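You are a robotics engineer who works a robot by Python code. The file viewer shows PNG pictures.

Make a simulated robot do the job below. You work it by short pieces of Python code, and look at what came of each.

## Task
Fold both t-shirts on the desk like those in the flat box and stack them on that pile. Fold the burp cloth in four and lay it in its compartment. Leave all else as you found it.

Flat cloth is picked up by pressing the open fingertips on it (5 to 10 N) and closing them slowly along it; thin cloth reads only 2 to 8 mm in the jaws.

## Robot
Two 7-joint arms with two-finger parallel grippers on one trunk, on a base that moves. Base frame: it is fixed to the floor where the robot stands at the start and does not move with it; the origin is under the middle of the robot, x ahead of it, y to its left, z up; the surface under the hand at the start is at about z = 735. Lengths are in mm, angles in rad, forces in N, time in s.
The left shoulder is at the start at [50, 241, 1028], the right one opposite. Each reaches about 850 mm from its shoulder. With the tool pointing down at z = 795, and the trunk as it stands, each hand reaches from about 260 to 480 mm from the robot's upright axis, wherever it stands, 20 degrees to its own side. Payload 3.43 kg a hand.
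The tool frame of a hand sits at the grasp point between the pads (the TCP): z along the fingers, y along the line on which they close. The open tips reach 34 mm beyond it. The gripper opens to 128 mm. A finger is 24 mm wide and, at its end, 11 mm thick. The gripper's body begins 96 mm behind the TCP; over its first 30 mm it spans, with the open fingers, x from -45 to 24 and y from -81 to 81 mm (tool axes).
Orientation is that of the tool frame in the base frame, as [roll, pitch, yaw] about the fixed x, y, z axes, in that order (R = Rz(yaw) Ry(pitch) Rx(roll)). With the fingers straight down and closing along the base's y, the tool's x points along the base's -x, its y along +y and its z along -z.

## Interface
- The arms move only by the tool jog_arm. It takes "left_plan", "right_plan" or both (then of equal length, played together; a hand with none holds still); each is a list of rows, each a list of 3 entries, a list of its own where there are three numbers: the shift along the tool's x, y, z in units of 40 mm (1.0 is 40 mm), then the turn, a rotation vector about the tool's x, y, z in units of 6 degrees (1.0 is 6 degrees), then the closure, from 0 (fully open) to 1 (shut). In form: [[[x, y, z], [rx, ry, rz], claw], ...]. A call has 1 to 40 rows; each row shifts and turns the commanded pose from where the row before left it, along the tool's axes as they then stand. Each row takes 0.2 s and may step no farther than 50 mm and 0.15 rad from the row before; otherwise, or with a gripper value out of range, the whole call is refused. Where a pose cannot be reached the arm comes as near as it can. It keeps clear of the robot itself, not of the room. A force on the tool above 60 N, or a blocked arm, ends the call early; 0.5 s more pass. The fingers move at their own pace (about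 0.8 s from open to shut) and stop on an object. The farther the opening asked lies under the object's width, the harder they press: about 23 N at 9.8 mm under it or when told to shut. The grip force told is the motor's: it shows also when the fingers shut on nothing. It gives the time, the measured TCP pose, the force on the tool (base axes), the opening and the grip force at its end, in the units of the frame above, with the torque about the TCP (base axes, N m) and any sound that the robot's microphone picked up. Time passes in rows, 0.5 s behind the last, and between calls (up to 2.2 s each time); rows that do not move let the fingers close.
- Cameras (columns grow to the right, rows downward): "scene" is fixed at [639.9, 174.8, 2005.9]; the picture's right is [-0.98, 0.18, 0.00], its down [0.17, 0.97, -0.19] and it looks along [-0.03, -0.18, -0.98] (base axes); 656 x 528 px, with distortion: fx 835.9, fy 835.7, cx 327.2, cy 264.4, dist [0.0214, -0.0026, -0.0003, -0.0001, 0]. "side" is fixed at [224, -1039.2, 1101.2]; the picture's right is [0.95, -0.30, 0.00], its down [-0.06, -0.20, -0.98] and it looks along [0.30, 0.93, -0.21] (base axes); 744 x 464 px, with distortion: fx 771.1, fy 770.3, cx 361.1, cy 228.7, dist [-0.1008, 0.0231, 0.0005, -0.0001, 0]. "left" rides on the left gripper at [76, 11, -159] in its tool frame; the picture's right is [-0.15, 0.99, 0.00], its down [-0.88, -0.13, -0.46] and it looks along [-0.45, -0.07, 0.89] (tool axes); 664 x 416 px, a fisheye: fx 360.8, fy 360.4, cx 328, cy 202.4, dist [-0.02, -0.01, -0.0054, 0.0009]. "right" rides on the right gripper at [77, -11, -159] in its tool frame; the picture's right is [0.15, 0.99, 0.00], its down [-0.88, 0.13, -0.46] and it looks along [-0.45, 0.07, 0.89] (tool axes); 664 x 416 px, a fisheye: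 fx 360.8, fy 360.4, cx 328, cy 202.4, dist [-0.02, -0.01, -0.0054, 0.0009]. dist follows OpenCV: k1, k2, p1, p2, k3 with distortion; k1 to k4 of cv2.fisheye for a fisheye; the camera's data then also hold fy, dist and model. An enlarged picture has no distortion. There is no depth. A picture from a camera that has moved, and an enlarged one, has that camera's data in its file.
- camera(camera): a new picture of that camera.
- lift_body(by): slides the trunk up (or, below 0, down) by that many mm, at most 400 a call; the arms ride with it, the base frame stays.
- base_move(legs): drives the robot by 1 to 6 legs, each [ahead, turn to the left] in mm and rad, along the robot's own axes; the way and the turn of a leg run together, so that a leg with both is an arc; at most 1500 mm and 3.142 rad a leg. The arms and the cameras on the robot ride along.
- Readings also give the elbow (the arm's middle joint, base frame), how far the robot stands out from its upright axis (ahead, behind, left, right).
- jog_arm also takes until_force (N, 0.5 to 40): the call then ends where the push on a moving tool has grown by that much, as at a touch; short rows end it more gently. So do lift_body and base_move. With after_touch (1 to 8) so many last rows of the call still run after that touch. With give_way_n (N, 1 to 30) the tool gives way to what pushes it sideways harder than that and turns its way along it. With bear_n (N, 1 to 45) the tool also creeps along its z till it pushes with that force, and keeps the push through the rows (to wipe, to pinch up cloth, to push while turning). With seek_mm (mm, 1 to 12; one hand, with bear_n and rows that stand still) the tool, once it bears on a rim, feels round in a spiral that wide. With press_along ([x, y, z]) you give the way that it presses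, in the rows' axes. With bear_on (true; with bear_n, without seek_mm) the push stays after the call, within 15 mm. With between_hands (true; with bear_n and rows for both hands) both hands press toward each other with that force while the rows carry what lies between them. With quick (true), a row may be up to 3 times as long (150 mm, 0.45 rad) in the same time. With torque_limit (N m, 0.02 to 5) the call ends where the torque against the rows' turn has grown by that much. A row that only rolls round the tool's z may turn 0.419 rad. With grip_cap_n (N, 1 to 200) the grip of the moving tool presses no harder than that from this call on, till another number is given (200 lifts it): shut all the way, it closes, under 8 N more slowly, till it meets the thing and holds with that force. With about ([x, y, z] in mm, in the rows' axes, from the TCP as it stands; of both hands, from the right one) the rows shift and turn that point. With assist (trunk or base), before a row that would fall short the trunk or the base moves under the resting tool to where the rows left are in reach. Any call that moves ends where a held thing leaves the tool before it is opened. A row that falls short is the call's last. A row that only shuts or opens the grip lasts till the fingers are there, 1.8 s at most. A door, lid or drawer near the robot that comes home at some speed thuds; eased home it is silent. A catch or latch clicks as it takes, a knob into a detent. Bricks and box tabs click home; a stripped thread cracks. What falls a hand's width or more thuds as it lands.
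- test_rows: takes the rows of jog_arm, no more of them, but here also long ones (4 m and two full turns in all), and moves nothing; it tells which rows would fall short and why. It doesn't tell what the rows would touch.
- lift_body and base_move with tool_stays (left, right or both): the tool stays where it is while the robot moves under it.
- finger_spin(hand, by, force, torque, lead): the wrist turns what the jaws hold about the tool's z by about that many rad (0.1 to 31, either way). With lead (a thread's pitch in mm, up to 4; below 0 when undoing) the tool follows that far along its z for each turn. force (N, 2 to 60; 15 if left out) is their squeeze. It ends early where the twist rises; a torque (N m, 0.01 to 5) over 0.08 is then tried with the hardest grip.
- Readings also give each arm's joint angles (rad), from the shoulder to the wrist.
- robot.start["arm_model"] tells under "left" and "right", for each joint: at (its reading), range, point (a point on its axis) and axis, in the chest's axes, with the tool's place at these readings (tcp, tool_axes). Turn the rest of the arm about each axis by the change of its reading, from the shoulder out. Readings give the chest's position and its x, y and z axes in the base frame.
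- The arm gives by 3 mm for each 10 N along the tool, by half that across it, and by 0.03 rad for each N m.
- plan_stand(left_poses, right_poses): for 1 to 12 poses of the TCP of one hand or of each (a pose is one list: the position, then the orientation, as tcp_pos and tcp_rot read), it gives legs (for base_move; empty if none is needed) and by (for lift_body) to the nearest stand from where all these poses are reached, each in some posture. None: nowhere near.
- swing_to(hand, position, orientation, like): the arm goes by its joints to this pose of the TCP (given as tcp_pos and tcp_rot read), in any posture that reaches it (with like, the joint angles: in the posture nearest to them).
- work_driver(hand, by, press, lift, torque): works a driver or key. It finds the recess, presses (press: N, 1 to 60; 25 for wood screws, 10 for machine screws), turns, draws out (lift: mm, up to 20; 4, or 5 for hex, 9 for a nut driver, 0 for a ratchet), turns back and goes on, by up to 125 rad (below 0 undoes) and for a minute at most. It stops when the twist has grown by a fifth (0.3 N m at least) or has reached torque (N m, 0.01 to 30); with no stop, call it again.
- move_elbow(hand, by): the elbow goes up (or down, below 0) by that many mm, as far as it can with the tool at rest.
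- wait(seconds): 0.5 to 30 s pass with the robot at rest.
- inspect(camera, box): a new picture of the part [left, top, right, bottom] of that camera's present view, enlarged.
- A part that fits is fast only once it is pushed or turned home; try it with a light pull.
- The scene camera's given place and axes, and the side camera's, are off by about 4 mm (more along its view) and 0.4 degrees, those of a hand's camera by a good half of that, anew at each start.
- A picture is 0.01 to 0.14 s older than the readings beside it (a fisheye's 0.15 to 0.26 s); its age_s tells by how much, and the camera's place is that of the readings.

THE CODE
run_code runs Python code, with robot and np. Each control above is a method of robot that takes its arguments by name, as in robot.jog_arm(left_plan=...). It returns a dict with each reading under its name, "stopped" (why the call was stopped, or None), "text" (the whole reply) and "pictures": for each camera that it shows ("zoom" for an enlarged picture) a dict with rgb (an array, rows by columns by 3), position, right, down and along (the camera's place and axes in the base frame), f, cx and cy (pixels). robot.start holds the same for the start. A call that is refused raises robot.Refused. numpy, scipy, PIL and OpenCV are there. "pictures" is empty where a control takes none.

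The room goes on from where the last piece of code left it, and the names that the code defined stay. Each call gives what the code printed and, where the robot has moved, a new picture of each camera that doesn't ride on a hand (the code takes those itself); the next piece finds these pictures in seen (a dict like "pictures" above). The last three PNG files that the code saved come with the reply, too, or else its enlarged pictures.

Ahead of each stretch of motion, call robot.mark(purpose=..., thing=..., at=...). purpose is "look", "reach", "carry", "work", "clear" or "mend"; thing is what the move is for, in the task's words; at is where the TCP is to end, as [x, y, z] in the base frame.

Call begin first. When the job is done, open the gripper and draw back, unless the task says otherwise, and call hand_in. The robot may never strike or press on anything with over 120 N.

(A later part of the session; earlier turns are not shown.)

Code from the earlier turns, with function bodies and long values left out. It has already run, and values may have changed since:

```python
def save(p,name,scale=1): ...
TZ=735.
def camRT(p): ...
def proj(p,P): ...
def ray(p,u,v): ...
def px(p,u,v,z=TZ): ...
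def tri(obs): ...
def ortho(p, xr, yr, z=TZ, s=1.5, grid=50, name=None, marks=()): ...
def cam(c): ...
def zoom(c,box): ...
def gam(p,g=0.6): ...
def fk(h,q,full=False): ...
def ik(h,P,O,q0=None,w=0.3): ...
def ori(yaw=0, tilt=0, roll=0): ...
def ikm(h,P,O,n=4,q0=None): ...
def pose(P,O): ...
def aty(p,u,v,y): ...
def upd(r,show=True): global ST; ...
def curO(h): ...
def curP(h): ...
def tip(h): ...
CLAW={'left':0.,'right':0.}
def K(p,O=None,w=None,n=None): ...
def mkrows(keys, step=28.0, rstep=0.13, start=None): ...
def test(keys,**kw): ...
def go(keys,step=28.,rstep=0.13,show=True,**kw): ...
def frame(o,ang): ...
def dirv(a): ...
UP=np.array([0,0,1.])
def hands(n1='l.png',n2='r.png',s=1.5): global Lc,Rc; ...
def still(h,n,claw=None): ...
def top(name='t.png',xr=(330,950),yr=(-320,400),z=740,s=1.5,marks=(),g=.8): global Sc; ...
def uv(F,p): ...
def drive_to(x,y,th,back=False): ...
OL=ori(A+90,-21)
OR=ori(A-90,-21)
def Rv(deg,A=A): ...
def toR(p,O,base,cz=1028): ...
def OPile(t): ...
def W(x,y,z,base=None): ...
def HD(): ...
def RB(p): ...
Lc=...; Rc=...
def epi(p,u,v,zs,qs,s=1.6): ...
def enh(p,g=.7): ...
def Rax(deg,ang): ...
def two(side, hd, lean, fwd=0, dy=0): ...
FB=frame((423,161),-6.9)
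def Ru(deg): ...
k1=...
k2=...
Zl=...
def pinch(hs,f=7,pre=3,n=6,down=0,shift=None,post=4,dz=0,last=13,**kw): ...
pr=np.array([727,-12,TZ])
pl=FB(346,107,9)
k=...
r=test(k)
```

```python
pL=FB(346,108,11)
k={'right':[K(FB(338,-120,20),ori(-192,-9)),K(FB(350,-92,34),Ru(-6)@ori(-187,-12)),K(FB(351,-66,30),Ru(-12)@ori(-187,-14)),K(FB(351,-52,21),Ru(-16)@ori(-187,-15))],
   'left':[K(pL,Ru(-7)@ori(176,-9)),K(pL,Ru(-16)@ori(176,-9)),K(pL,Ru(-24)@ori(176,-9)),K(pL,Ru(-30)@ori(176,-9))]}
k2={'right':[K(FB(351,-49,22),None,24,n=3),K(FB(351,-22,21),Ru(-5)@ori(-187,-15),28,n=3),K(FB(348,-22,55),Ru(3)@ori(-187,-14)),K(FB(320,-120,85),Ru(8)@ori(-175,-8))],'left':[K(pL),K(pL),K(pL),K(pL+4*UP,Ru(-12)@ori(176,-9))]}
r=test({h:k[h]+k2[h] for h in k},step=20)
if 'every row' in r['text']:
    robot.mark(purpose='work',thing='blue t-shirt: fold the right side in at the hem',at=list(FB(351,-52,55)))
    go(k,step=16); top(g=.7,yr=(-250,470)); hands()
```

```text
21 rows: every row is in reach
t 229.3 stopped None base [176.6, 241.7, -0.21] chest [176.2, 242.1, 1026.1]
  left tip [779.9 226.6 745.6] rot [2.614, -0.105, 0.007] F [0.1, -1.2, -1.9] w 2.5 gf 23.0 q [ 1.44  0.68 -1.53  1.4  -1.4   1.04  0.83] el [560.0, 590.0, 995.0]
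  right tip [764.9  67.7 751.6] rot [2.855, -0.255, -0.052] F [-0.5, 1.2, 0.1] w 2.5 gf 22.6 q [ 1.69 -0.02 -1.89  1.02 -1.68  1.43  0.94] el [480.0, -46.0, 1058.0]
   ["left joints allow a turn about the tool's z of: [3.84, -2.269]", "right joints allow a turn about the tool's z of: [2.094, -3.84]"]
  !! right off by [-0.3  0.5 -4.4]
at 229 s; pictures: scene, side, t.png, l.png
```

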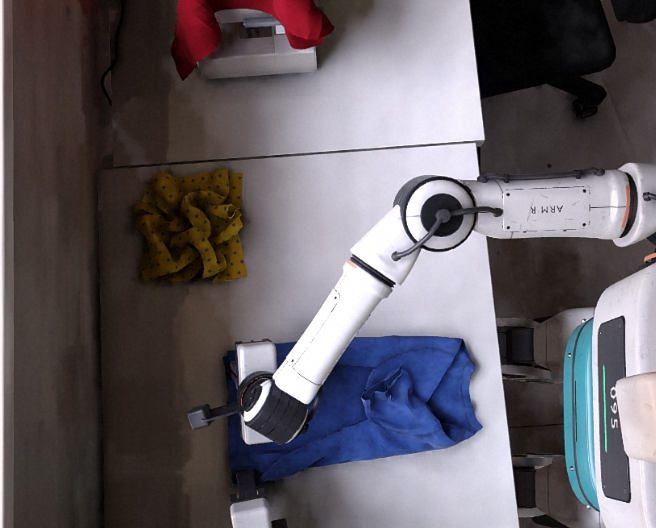

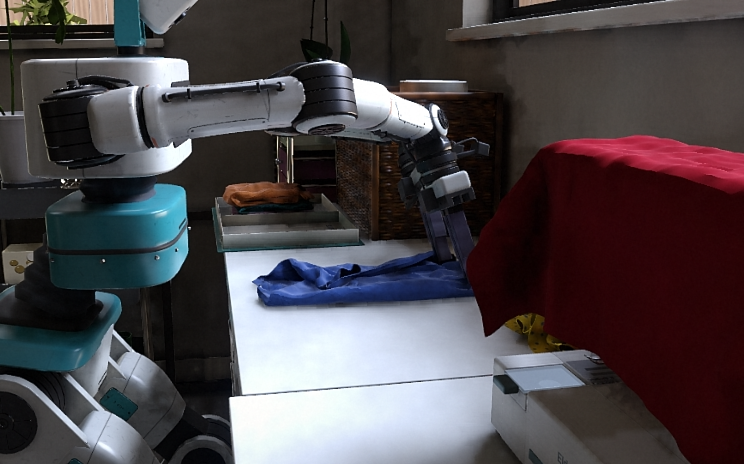

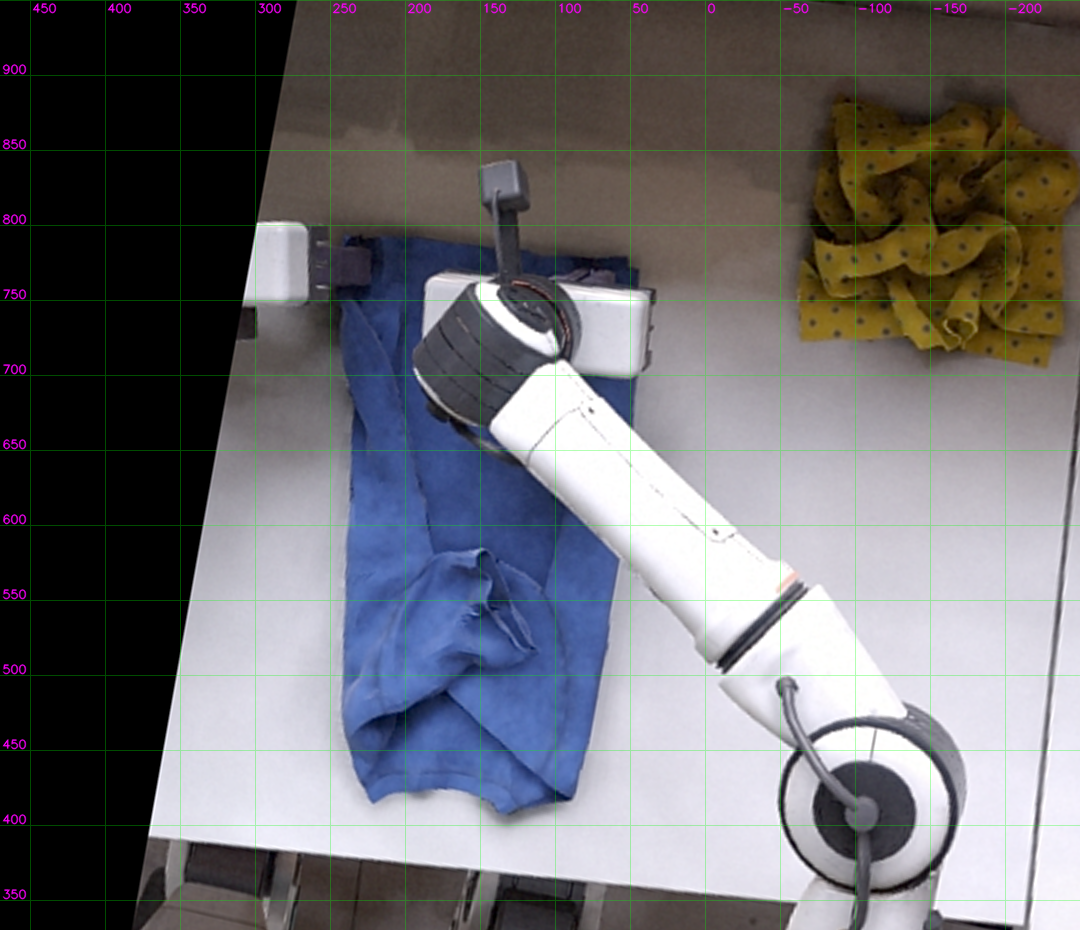

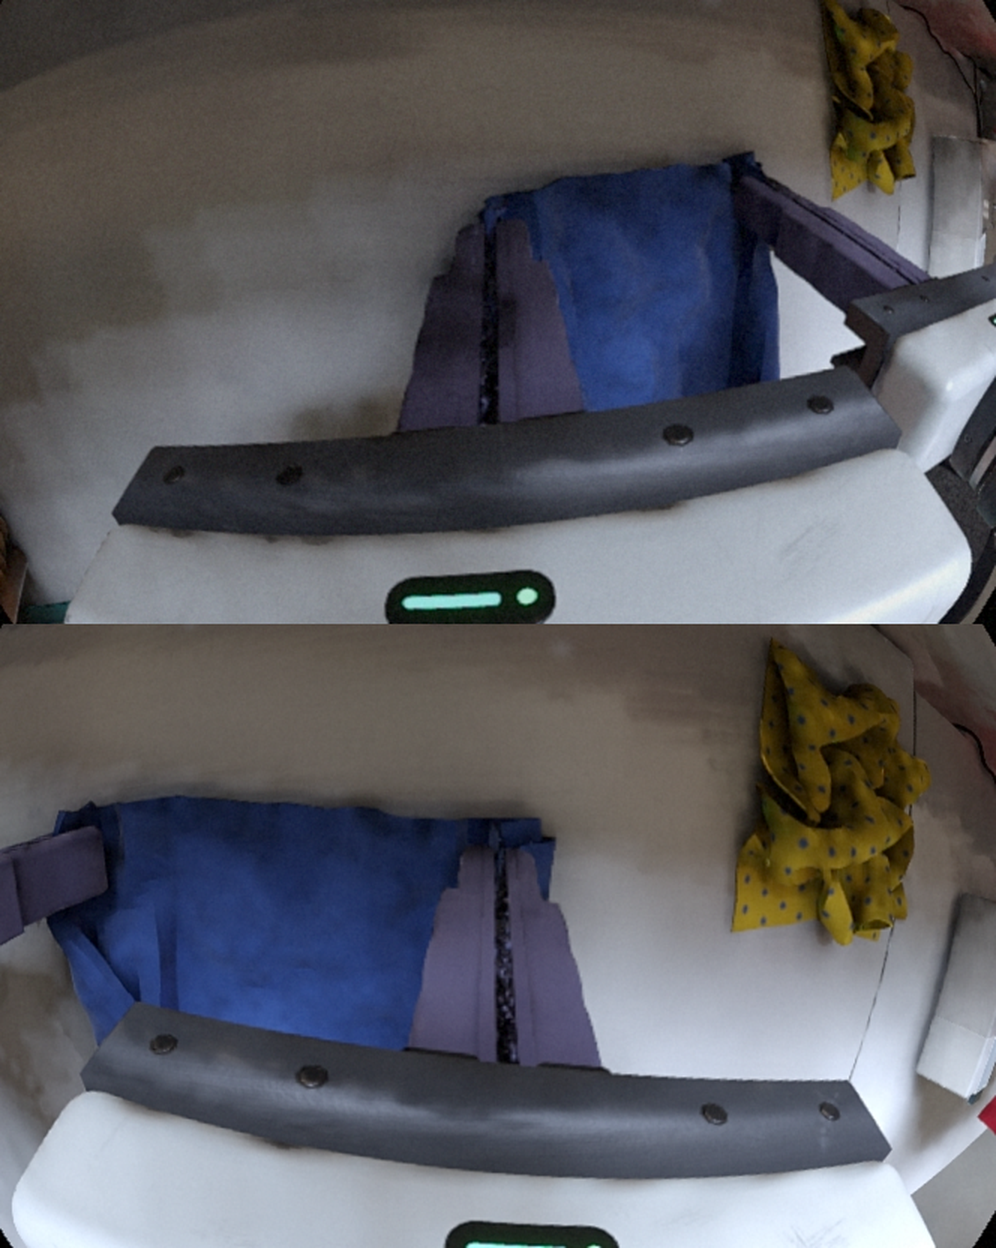

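```python
k2['right'][0]=K(FB(351,-49,19),None,24,n=3)
k={'left':[K(FB(349,98,26),Ru(0)@ori(175,-11)),K(FB(351,76,26),Ru(8)@ori(173,-15)),K(FB(351,64,20),Ru(13)@ori(173,-17)),K(FB(351,61,21),None,24,n=3),K(FB(351,32,20),Ru(4)@ori(173,-17),28,n=3),K(FB(348,32,55),Ru(-3)@ori(173,-15)),K(FB(320,150,100),Ru(-10)@ori(140,-8),44)],
   'right':[K(FB(312,-150,92),ori(-165,-8)),K(FB(305,-165,95),ori(-150,-8)),K(FB(300,-170,95),ori(-140,-8),44)]+[K(FB(300,-170,95))]*4}
r=test({h:k2[h]+k[h] for h in k},step=22)
if 'every row' in r['text']:
    robot.mark(purpose='clear',thing='blue t-shirt, right hem corner',at=list(FB(300,-170,129)))
    go(k2,step=20,show=False)
    robot.mark(purpose='work',thing='blue t-shirt: fold the left side in at the hem',at=list(FB(351,64,54)))
    go(k,step=20); top(g=.7,yr=(-250,470)); hands(); save(gam(zoom('side',[240,210,490,330]),.7),'z.png',1.4)
```

```text
34 rows: every row is in reach
t 238.0 stopped None base [176.6, 241.7, -0.21] chest [176.2, 241.9, 1025.0]
  left tip [759.5 270.8 835.5] rot [2.988, -0.237, -0.67] F [-0.2, -1.0, -2.4] w 44.2 gf 0.0 q [ 1.7   0.66 -1.55  1.46 -1.41  1.41  0.32] el [562.0, 585.0, 1059.0]
  right tip [700.2 -44.8 829.7] rot [-3.136, -0.131, 0.689] F [0.5, -0.4, -0.6] w 44.4 gf 0.1 q [ 1.75  0.56 -1.63  1.3  -1.41  1.52 -0.15] el [406.9, -204.0, 1073.0]
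   ["left joints allow a turn about the tool's z of: [3.316, -2.618]", "right joints allow a turn about the tool's z of: [3.142, -2.793]"]
at 238 s; pictures: scene, side, t.png, l.png, z.png
```

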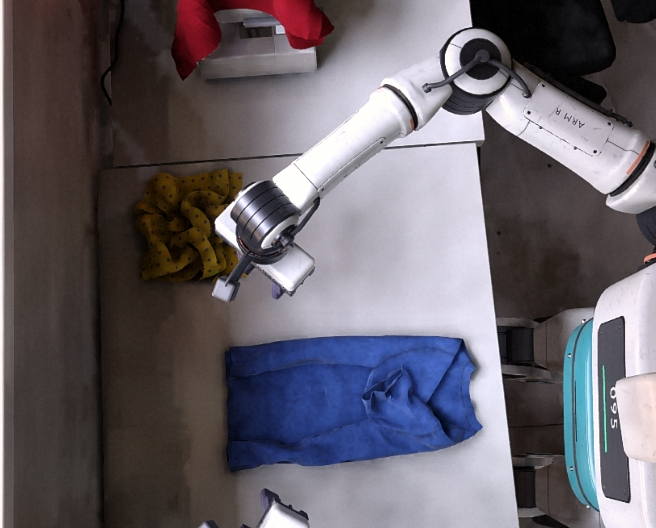

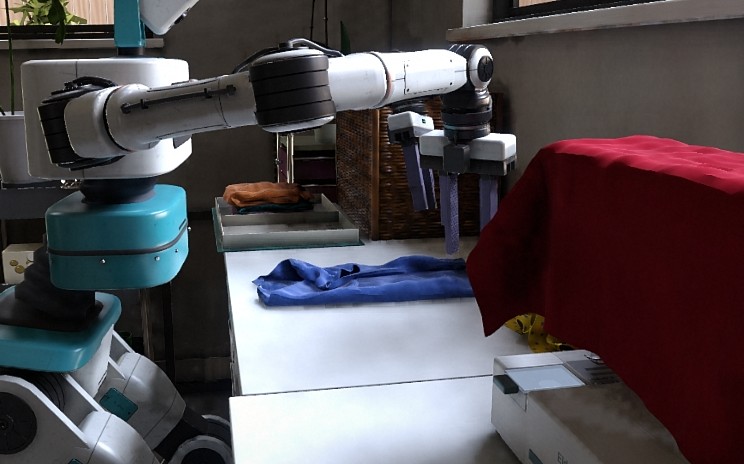

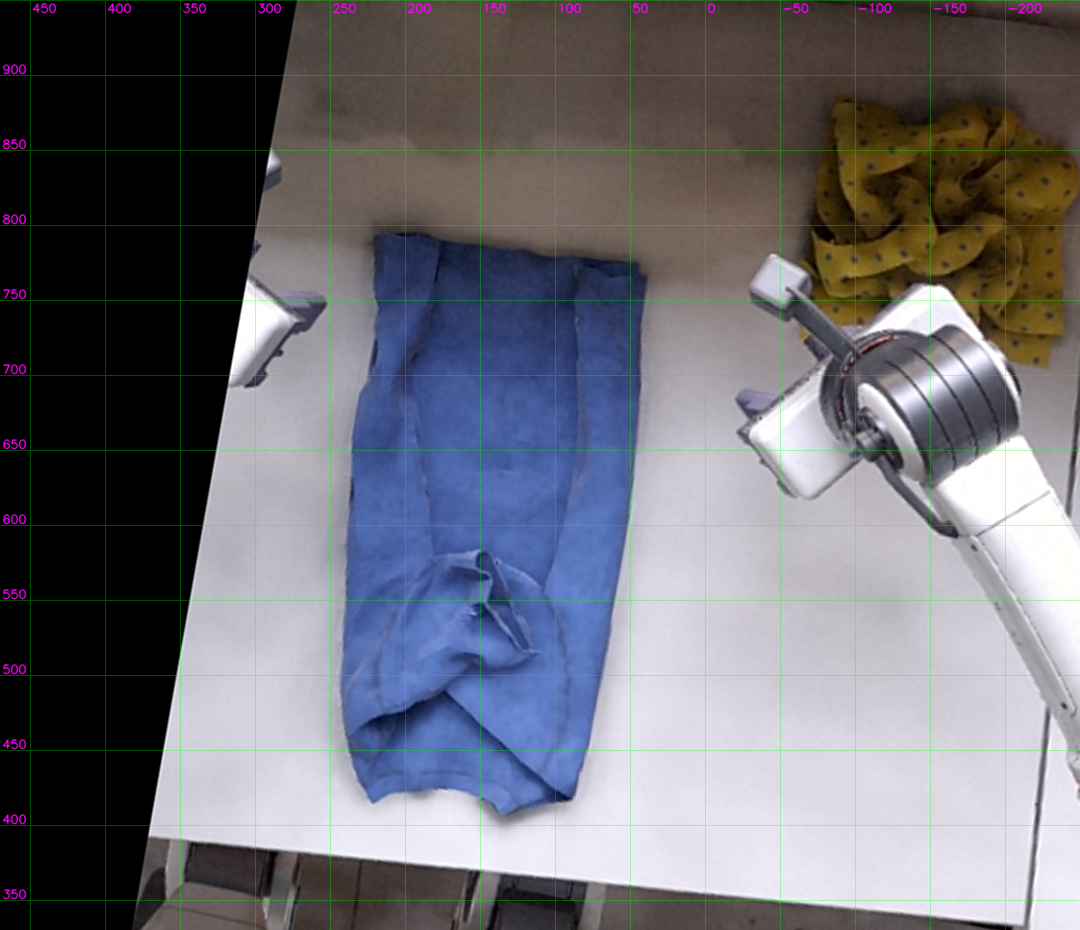

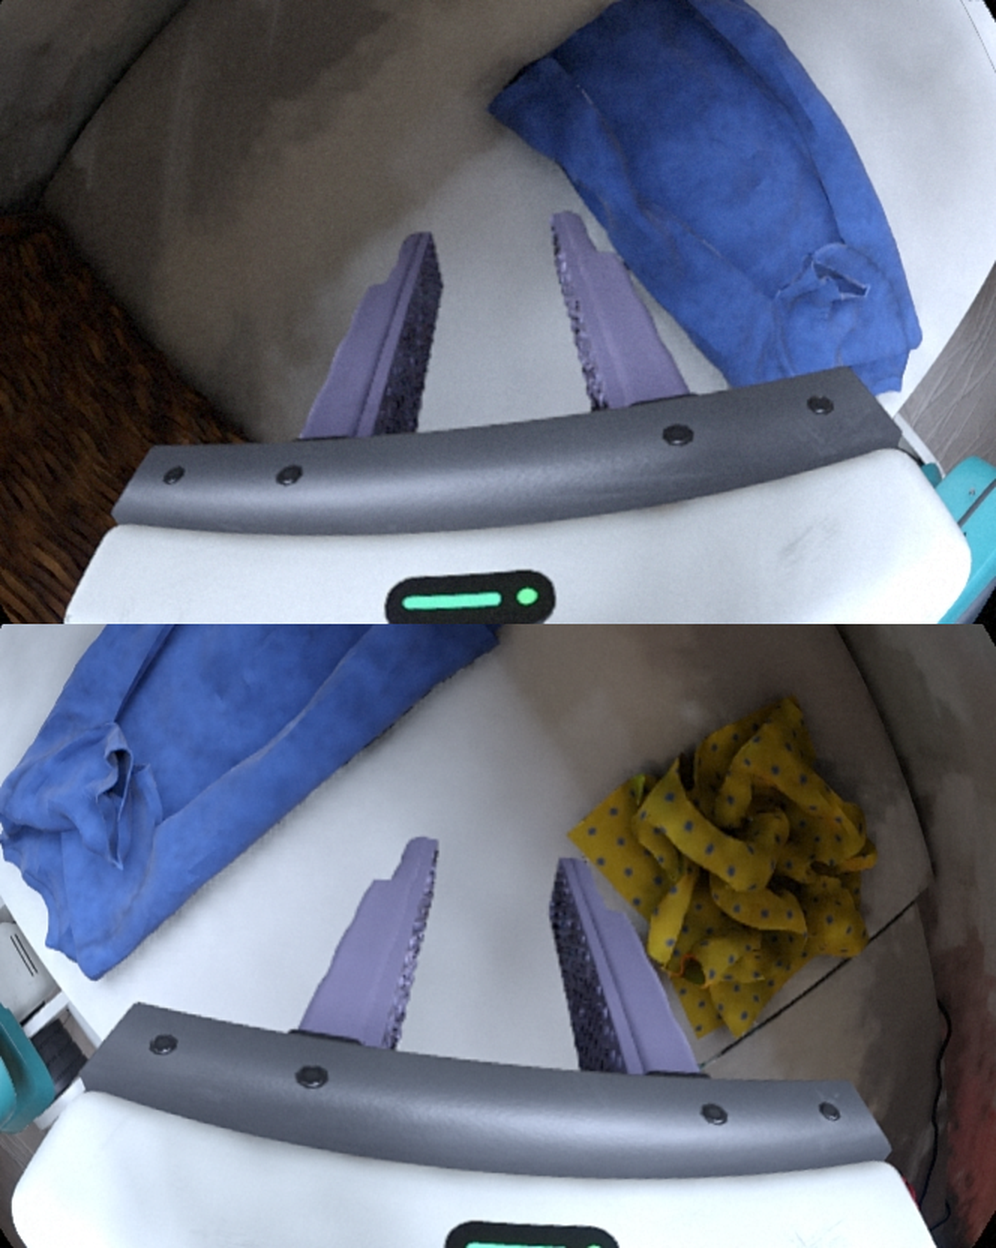

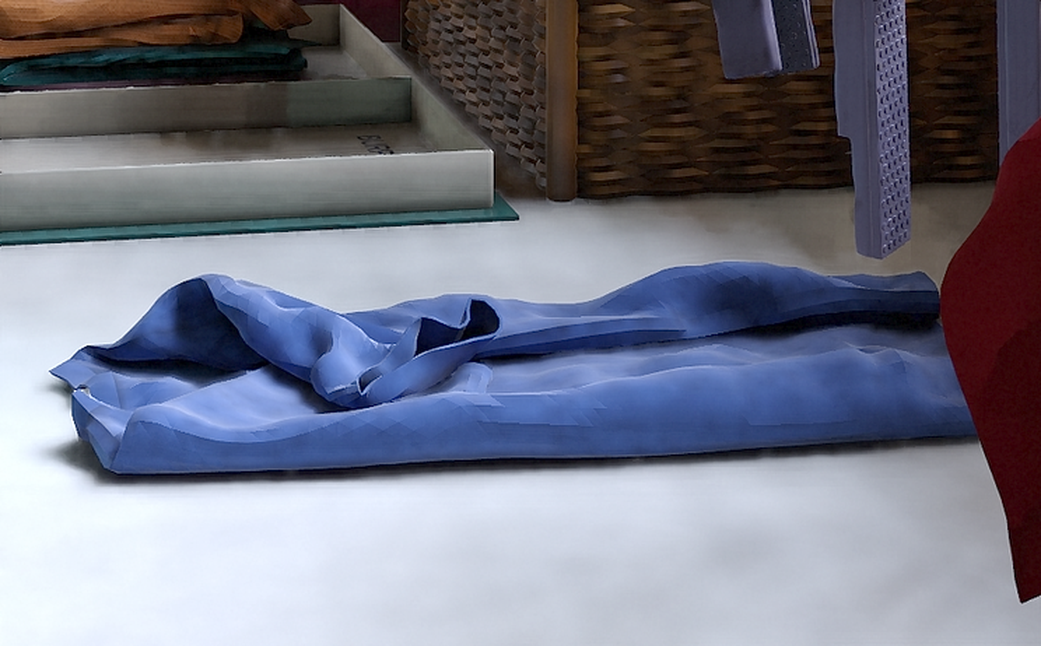

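```python
robot.mark(purpose='work',thing='blue t-shirt: smooth the sleeve and flaps',at=list(FB(300,3,44)))
O=ori(173,0); O2=ori(173,-8)
k={'left':[K(FB(170,60,85),ori(165,-2),14),K(FB(98,22,40),O),K(FB(98,16,11),n=2),K(FB(106,-22,11),n=4),K(FB(125,-18,50),None,60,n=3),
           K(FB(205,1,48),O,126),K(FB(208,1,9),n=3),K(FB(208,1,9),None,94,n=4),K(FB(215,1,48),n=3),
           K(FB(295,5,50),O2,126),K(FB(298,6,10),n=3),K(FB(298,6,10),None,96,n=4),K(FB(305,10,55),n=3),K(FB(330,130,100),ori(125,-10),46)]}
rows,_=mkrows(k,step=26); print(len(rows['left_plan']))
r=test({'left':k['left'][:9]},step=26); r2=test({'left':[K(FB(298,6,10),O2)]+k['left'][-2:]},step=26)
if 'every row' in r['text'] and 'every row' in r2['text']:
    go({'left':k['left'][:9]},step=26,show=False); go({'left':k['left'][9:]},step=26)
    top(g=.7,yr=(-250,470)); save(gam(zoom('side',[240,210,490,330]),.7),'z.png',1.4)
```

```text
55
34 rows: every row is in reach
17 rows: every row is in reach
t 280.1 stopped None base [176.6, 241.7, -0.21] chest [176.3, 241.9, 1026.0]
  left tip [765.6 249.9 835.4] rot [-3.14, -0.176, -0.963] F [1.2, -1.0, -1.3] w 45.5 gf 0.1 q [ 1.74  0.51 -1.6   1.35 -1.46  1.48  0.1 ] el [574.0, 539.0, 1073.0]
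  right tip [700.2 -44.8 829.7] rot [-3.136, -0.131, 0.689] F [-0.5, -0.7, 0.9] w 44.4 gf 0.0 q [ 1.75  0.56 -1.63  1.31 -1.41  1.51 -0.15] el [406.9, -204.0, 1073.0]
   ["left joints allow a turn about the tool's z of: [2.967, -2.967]"]
at 280 s; pictures: scene, side, t.png, z.png
```

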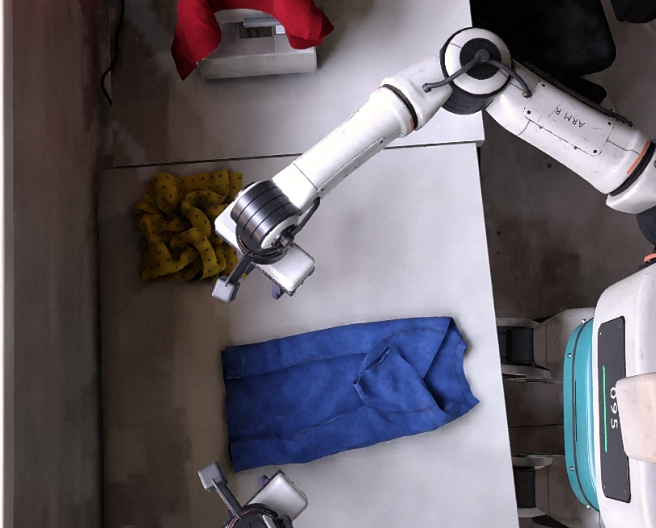

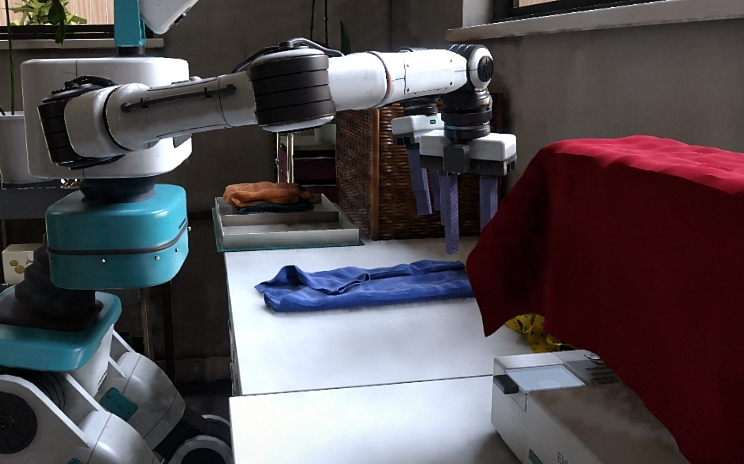

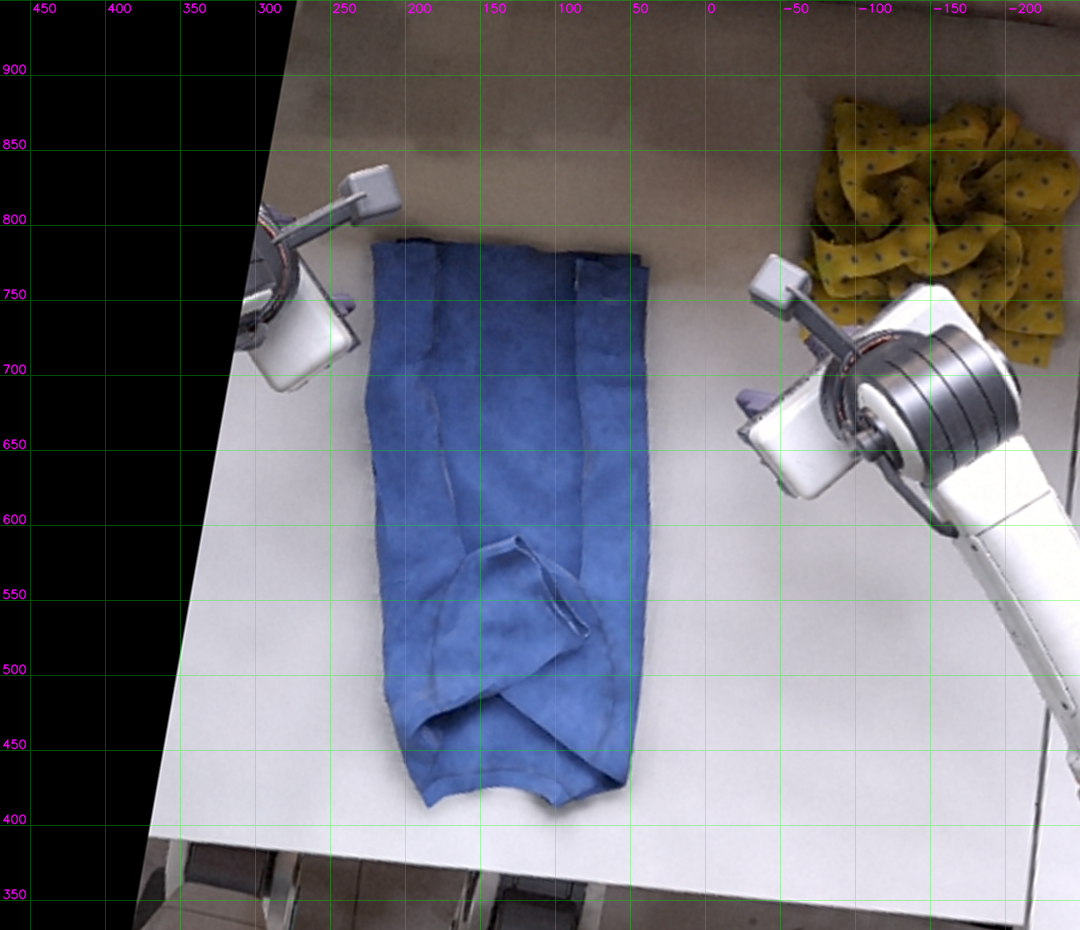

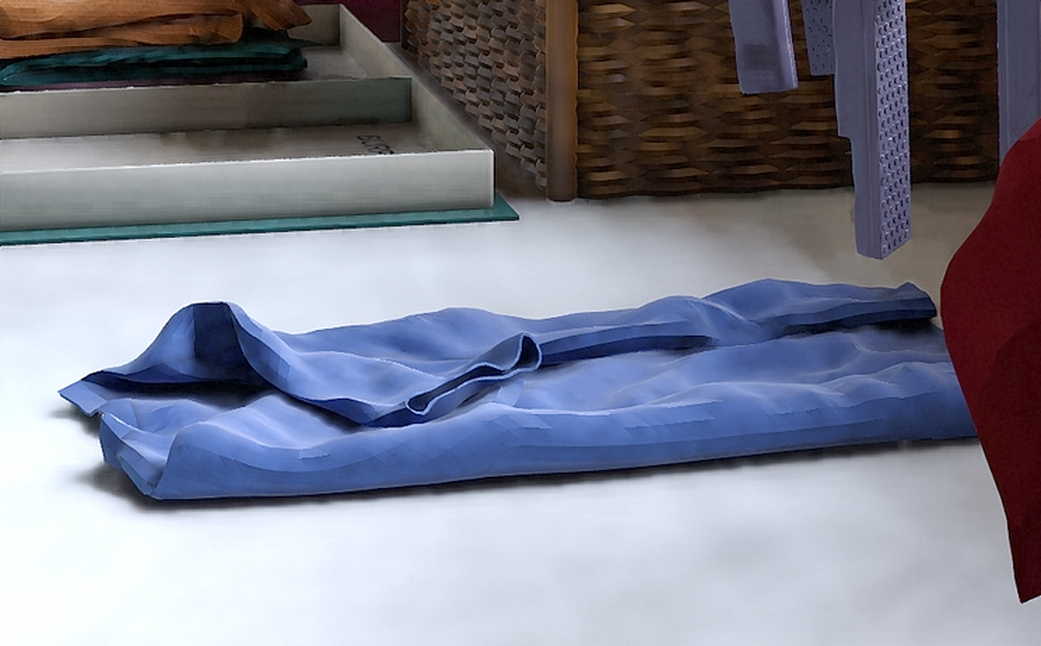

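```python
top()
p=cam('side'); save(p,'s.png',1.5)
hands()
print(tip('left'),tip('right'),HD())
```

```text
[765.64405542 249.9439345  835.42527655] [700.2071945  -44.82966348 829.6918472 ] -12.032113697747288
at 280 s; pictures: t.png, s.png, l.png
```

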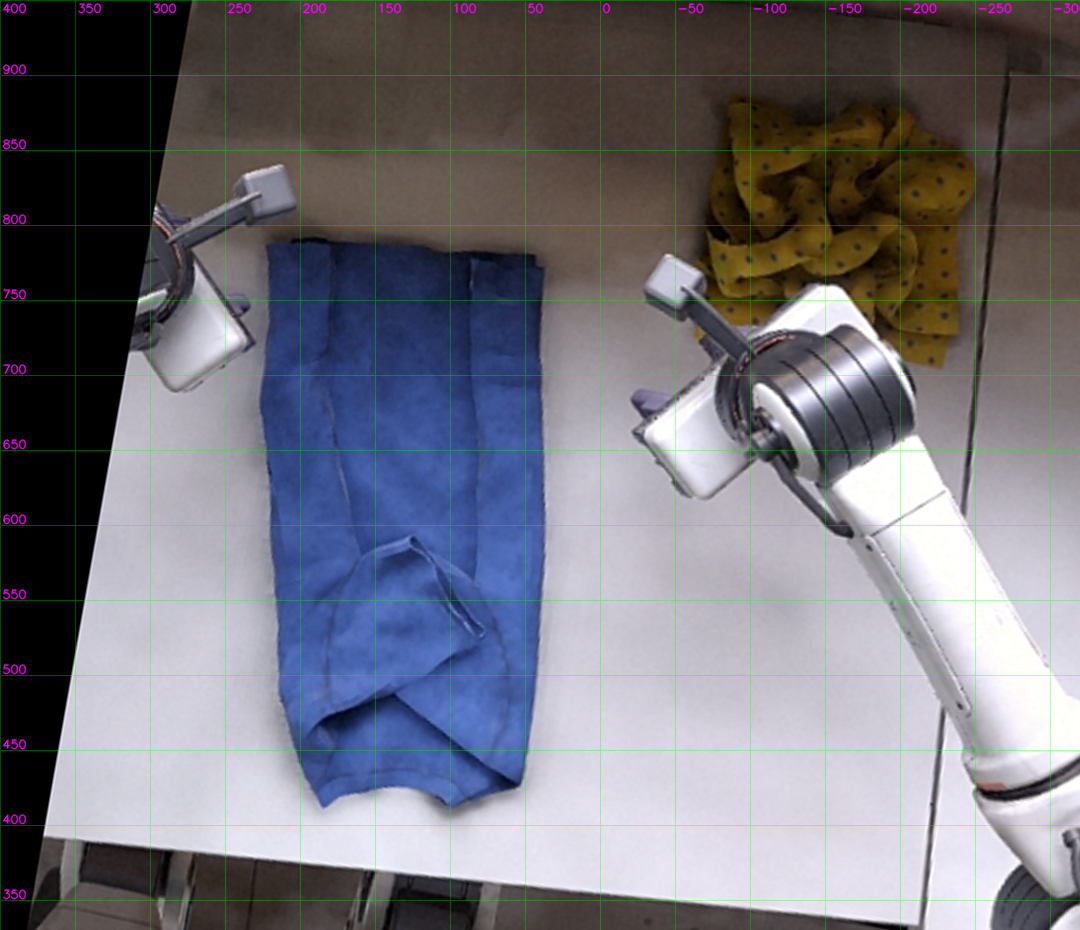

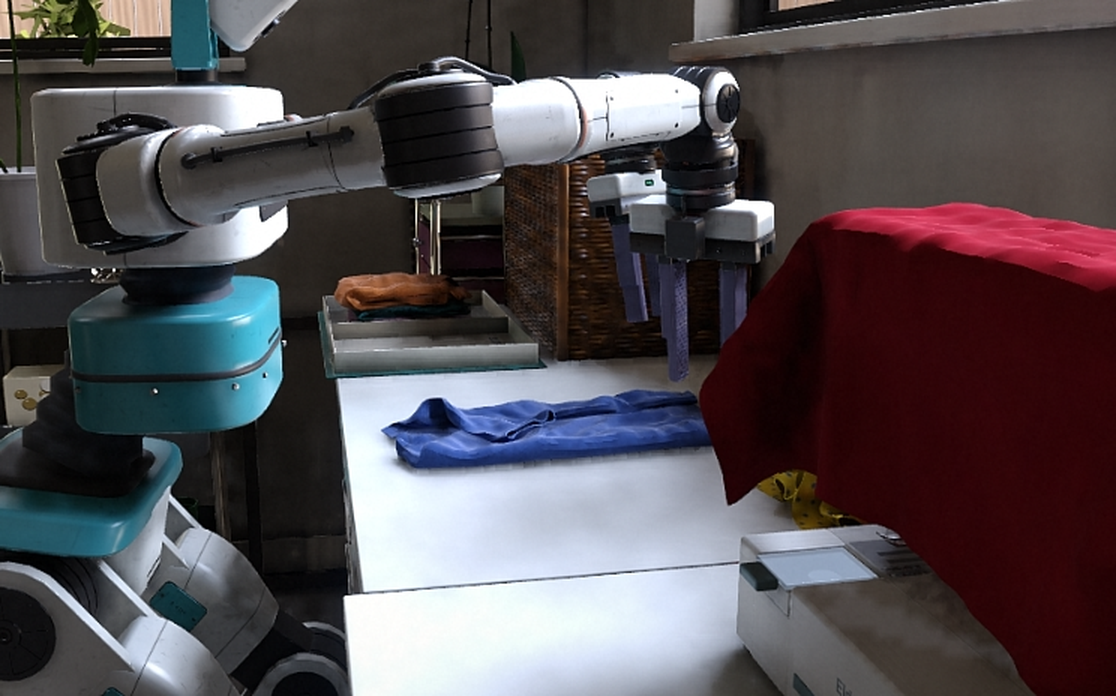

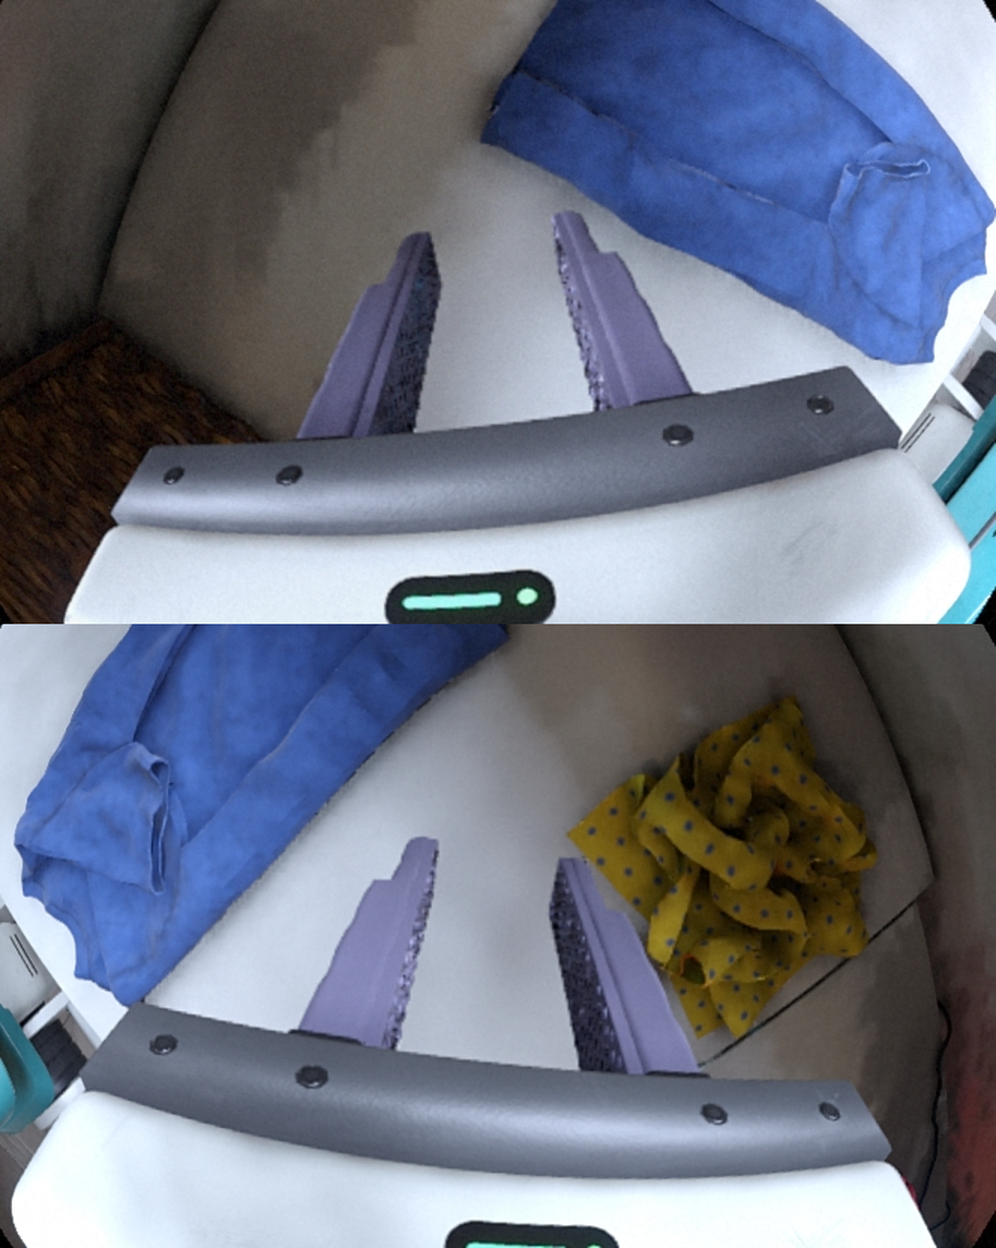

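```python
A=-2.5
FB=frame((418,134),A)
for nm,p in dict(hl=(794,217),hr=(784,35),nl=(418,180),nr=(419,95),sl=(461,195),sr=(433,48)).items(): print(nm,np.round(uv(FB,p),0))
for c,(u,v) in [(Lc,(483/1.5,141/1.5)),(Lc,(523/1.5,68/1.5)),(Lc,(933/1.5,361/1.5)),(Rc,(130/1.5,(1005-624)/1.5)),(Rc,(80/1.5,(977-624)/1.5))]:
    q=px(c,u,v,738); print(np.round(q,0),np.round(uv(FB,q),0))
OL=two('left',A,21); OR=two('right',A,21)
uh=371
def foldkeys(vl,vr,uL,uR,uend=8):
    kl=[K(FB(uL,vl,50),OL,46),K(FB(uL,vl,12))]; kr=[K(FB(uR,vr,50),OR,46),K(FB(uR,vr,12))]
    return {'left':kl,'right':kr}
ks=foldkeys(58,-55,uh-13,uh-13)
for u,z in [(335,70),(270,135),(185,160),(100,135),(35,75),(10,35),(-25,30)]:
    ks['left'].append(K(FB(u,58,z))); ks['right'].append(K(FB(u,-55,z)))
r=test(ks,step=40)
```

```text
Traceback (most recent call last):
  File "code78", line 3, in <module>
    for nm,p in dict(hl=(794,217),hr=(784,35),nl=(418,180),nr=(419,95),sl=(461,195),sr=(433,48)).items(): print(nm,np.round(uv(FB,p),0))
                                                                                                                            ~~^^^^^^
  File "code20", line 5, in uv
    o=F(0,0); return np.array([(p-o)@(F(1,0)-o),(p-o)@(F(0,1)-o)]).round(1)
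                                ~^~
ValueError: operands could not be broadcast together with shapes (2,) (3,)
at 280 s; pictures: none, as the robot has not moved
```

```python
for nm,p in dict(hl=(794,217),hr=(784,35),nl=(418,180),nr=(419,95),sl=(461,195),sr=(433,48)).items(): print(nm,np.round(uv(FB,np.r_[p,735]),0))
for c,(u,v) in [(Lc,(483/1.5,141/1.5)),(Lc,(523/1.5,68/1.5)),(Lc,(933/1.5,361/1.5)),(Rc,(130/1.5,(1005-624)/1.5)),(Rc,(80/1.5,(977-624)/1.5))]:
    q=px(c,u,v,738); print(np.round(q,0),np.round(uv(FB,q),0))
OL=two('left',A,21); OR=two('right',A,21)
uh=371
def foldkeys(vl,vr,uL,uR,uend=8):
    kl=[K(FB(uL,vl,50),OL,46),K(FB(uL,vl,12))]; kr=[K(FB(uR,vr,50),OR,46),K(FB(uR,vr,12))]
    return {'left':kl,'right':kr}
ks=foldkeys(68,-50,uh-13,uh-13)
for u,z in [(335,70),(270,135),(185,160),(100,135),(35,75),(10,35),(-25,30)]:
    ks['left'].append(K(FB(u,68,z))); ks['right'].append(K(FB(u,-50,z)))
r=test(ks,step=40)
```

```text
hl [372.  99.]
hr [370. -83.]
nl [-2. 46.]
nr [  3. -39.]
sl [40. 63.]
sr [ 19. -85.]
[790. 214. 738.] [368.  96.]
[789. 168. 738.] [369.  50.]
[408. 179. 738.] [-12.  44.]
[428.  49. 738.] [ 14. -84.]
[406.  97. 738.] [-10. -38.]
25 rows: left hand would fall short: row 25 (row 25: joint 4 at its end (1 is at the shoulder); short by 24.0 mm and 0.0 rad; the last pose is in reach with the trunk moved by 100.0 mm; with assist the robot looks for a place from which the rows are in reach)
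right hand would fall short: row 25 (row 25: joint 4 at its end (1 is at the shoulder); short by 16.0 mm and 0.0 rad; the last pose is in reach with the trunk moved by -100.0 mm; with assist the robot looks for a place from which the rows are in reach)
at 280 s; pictures: scene, side
```

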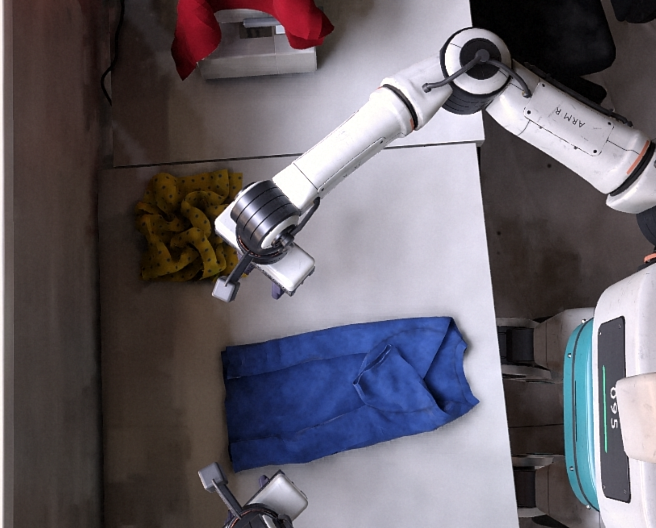

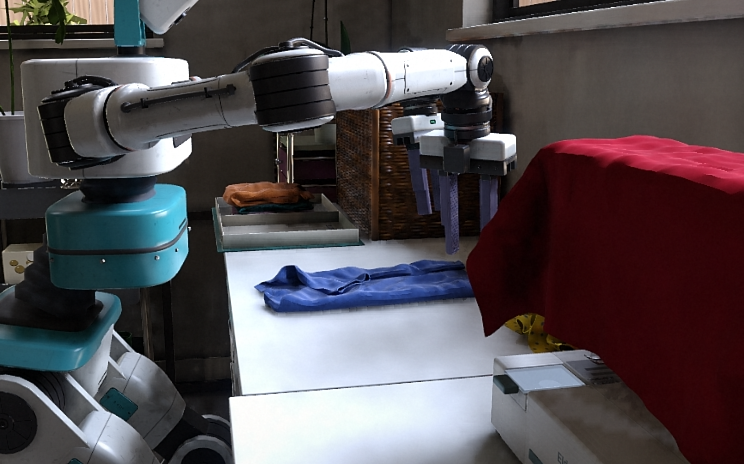

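```python
OL=two('left',A,18); OR=two('right',A,18)
ks={'left':[K(FB(359,72,48),OL,46),K(FB(358,68,13))],'right':[K(FB(361,-60,48),OR,46),K(FB(360,-56,13))]}
r=test(ks,step=22)
if 'every row' in r['text']:
    robot.mark(purpose='reach',thing='hem of the blue t-shirt',at=list(map(float,FB(358,68,34))))
    go(ks,step=22)
    hands()
```

```text
9 rows: every row is in reach
t 282.4 stopped None base [176.6, 241.7, -0.21] chest [176.1, 242.2, 1026.0]
  left tip [779.  187.  747.2] rot [3.138, -0.311, -1.607] F [0.4, 0.6, -0.6] w 45.5 gf 0.0 q [ 1.51  0.37 -1.54  1.07 -1.42  1.32 -0.72] el [585.0, 495.0, 1010.0]
  right tip [774.9  63.8 748.4] rot [3.138, -0.319, 1.531] F [-1.3, 0.1, 1.1] w 44.4 gf 0.1 q [ 1.52  0.09 -1.52  0.56 -1.33  1.46 -1.29] el [476.0, -78.0, 1011.0]
   ["left joints allow a turn about the tool's z of: [2.269, -3.84]", "right joints allow a turn about the tool's z of: [4.363, -1.571]"]
at 282 s; pictures: scene, side, l.png
```

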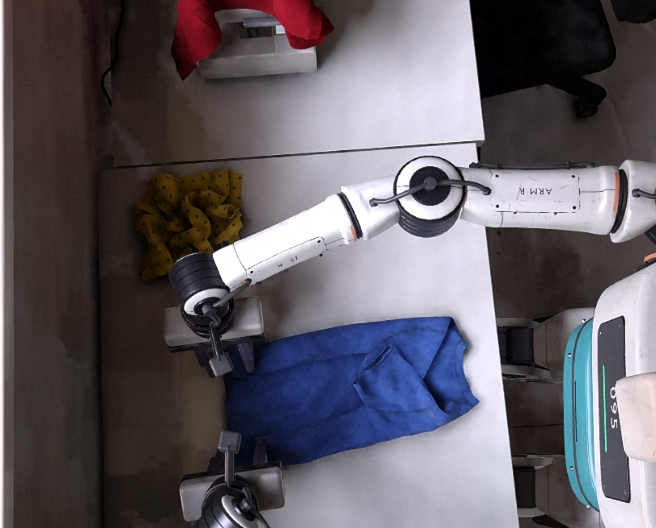

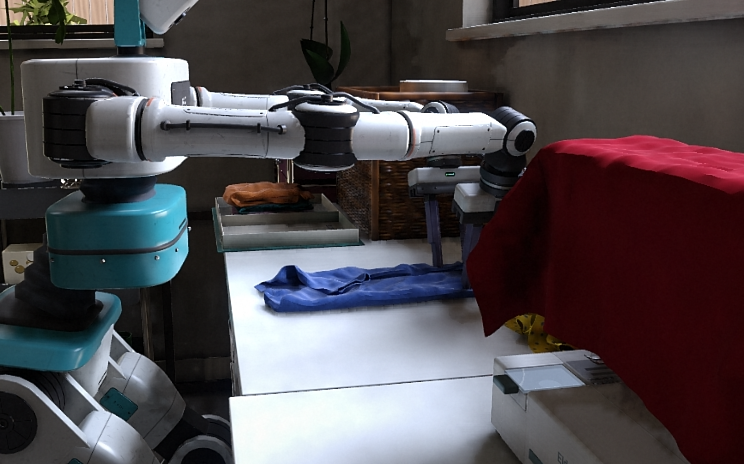

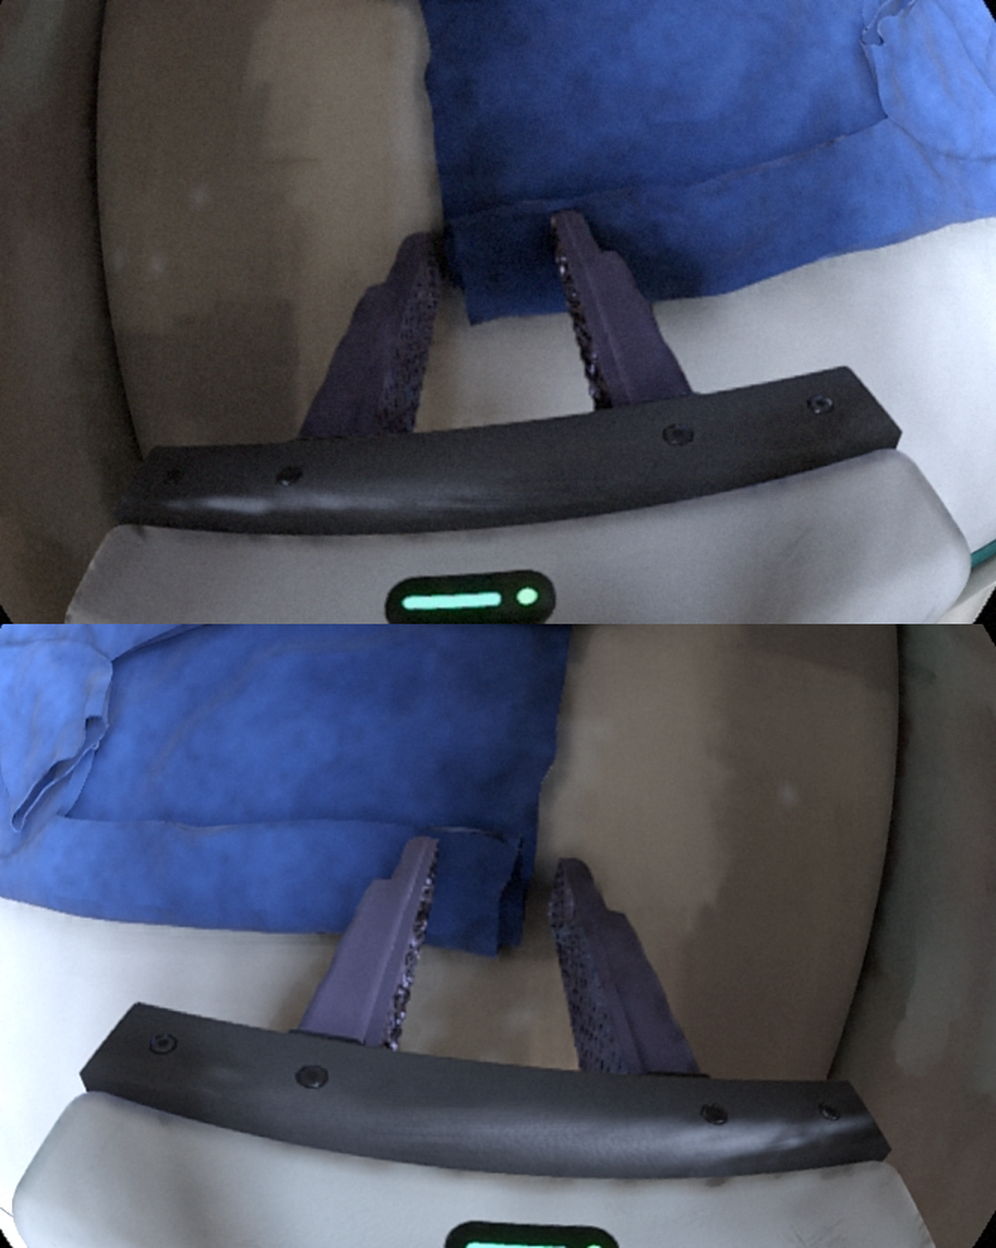

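```python
OL2=Rv(4,A)@OL; OR2=Rv(4,A)@OR
ks={'left':[K(FB(359.5,68,10),OL2)],'right':[K(FB(359,-56,10),OR2)]}
r=test(ks)
if 'every row' in r['text']:
    go(ks,show=False)
    pinch(['left','right'],f=7,down=3,shift={'left':15,'right':-15})
    hands()
    print(uv(FB,tip('left')),uv(FB,tip('right')))
```

```text
1 rows: every row is in reach
t 285.3 stopped None base [176.7, 241.7, -0.21] chest [175.2, 242.3, 1025.7]
  left tip [776.9 183.1 740.9] rot [3.075, -0.318, -1.595] F [3.5, -0.8, 6.9] w 28.8 gf 0.1 q [ 1.49  0.32 -1.52  0.96 -1.38  1.36 -0.78] el [586.0, 480.0, 1004.0]
  right tip [770.5  65.6 741. ] rot [-3.077, -0.312, 1.513] F [-2.9, 0.5, 8.2] w 28.3 gf 1.4 q [ 1.52 -0.16 -1.47  0.06 -1.37  1.57 -1.52] el [484.0, 0.0, 1012.0]
   ['right hand out of reach, approached as far as the arm can: row 7 (row 7: joint 4 at its end (1 is at the shoulder); short by 1.0 mm and 0.0 rad)', "left joints allow a turn about the tool's z of: [2.094, -3.84]", "right joints allow a turn about the tool's z of: [4.538, -1.396]"]
[356.4  64.7] [355.2 -52.9]
at 285 s; pictures: scene, side, l.png
```

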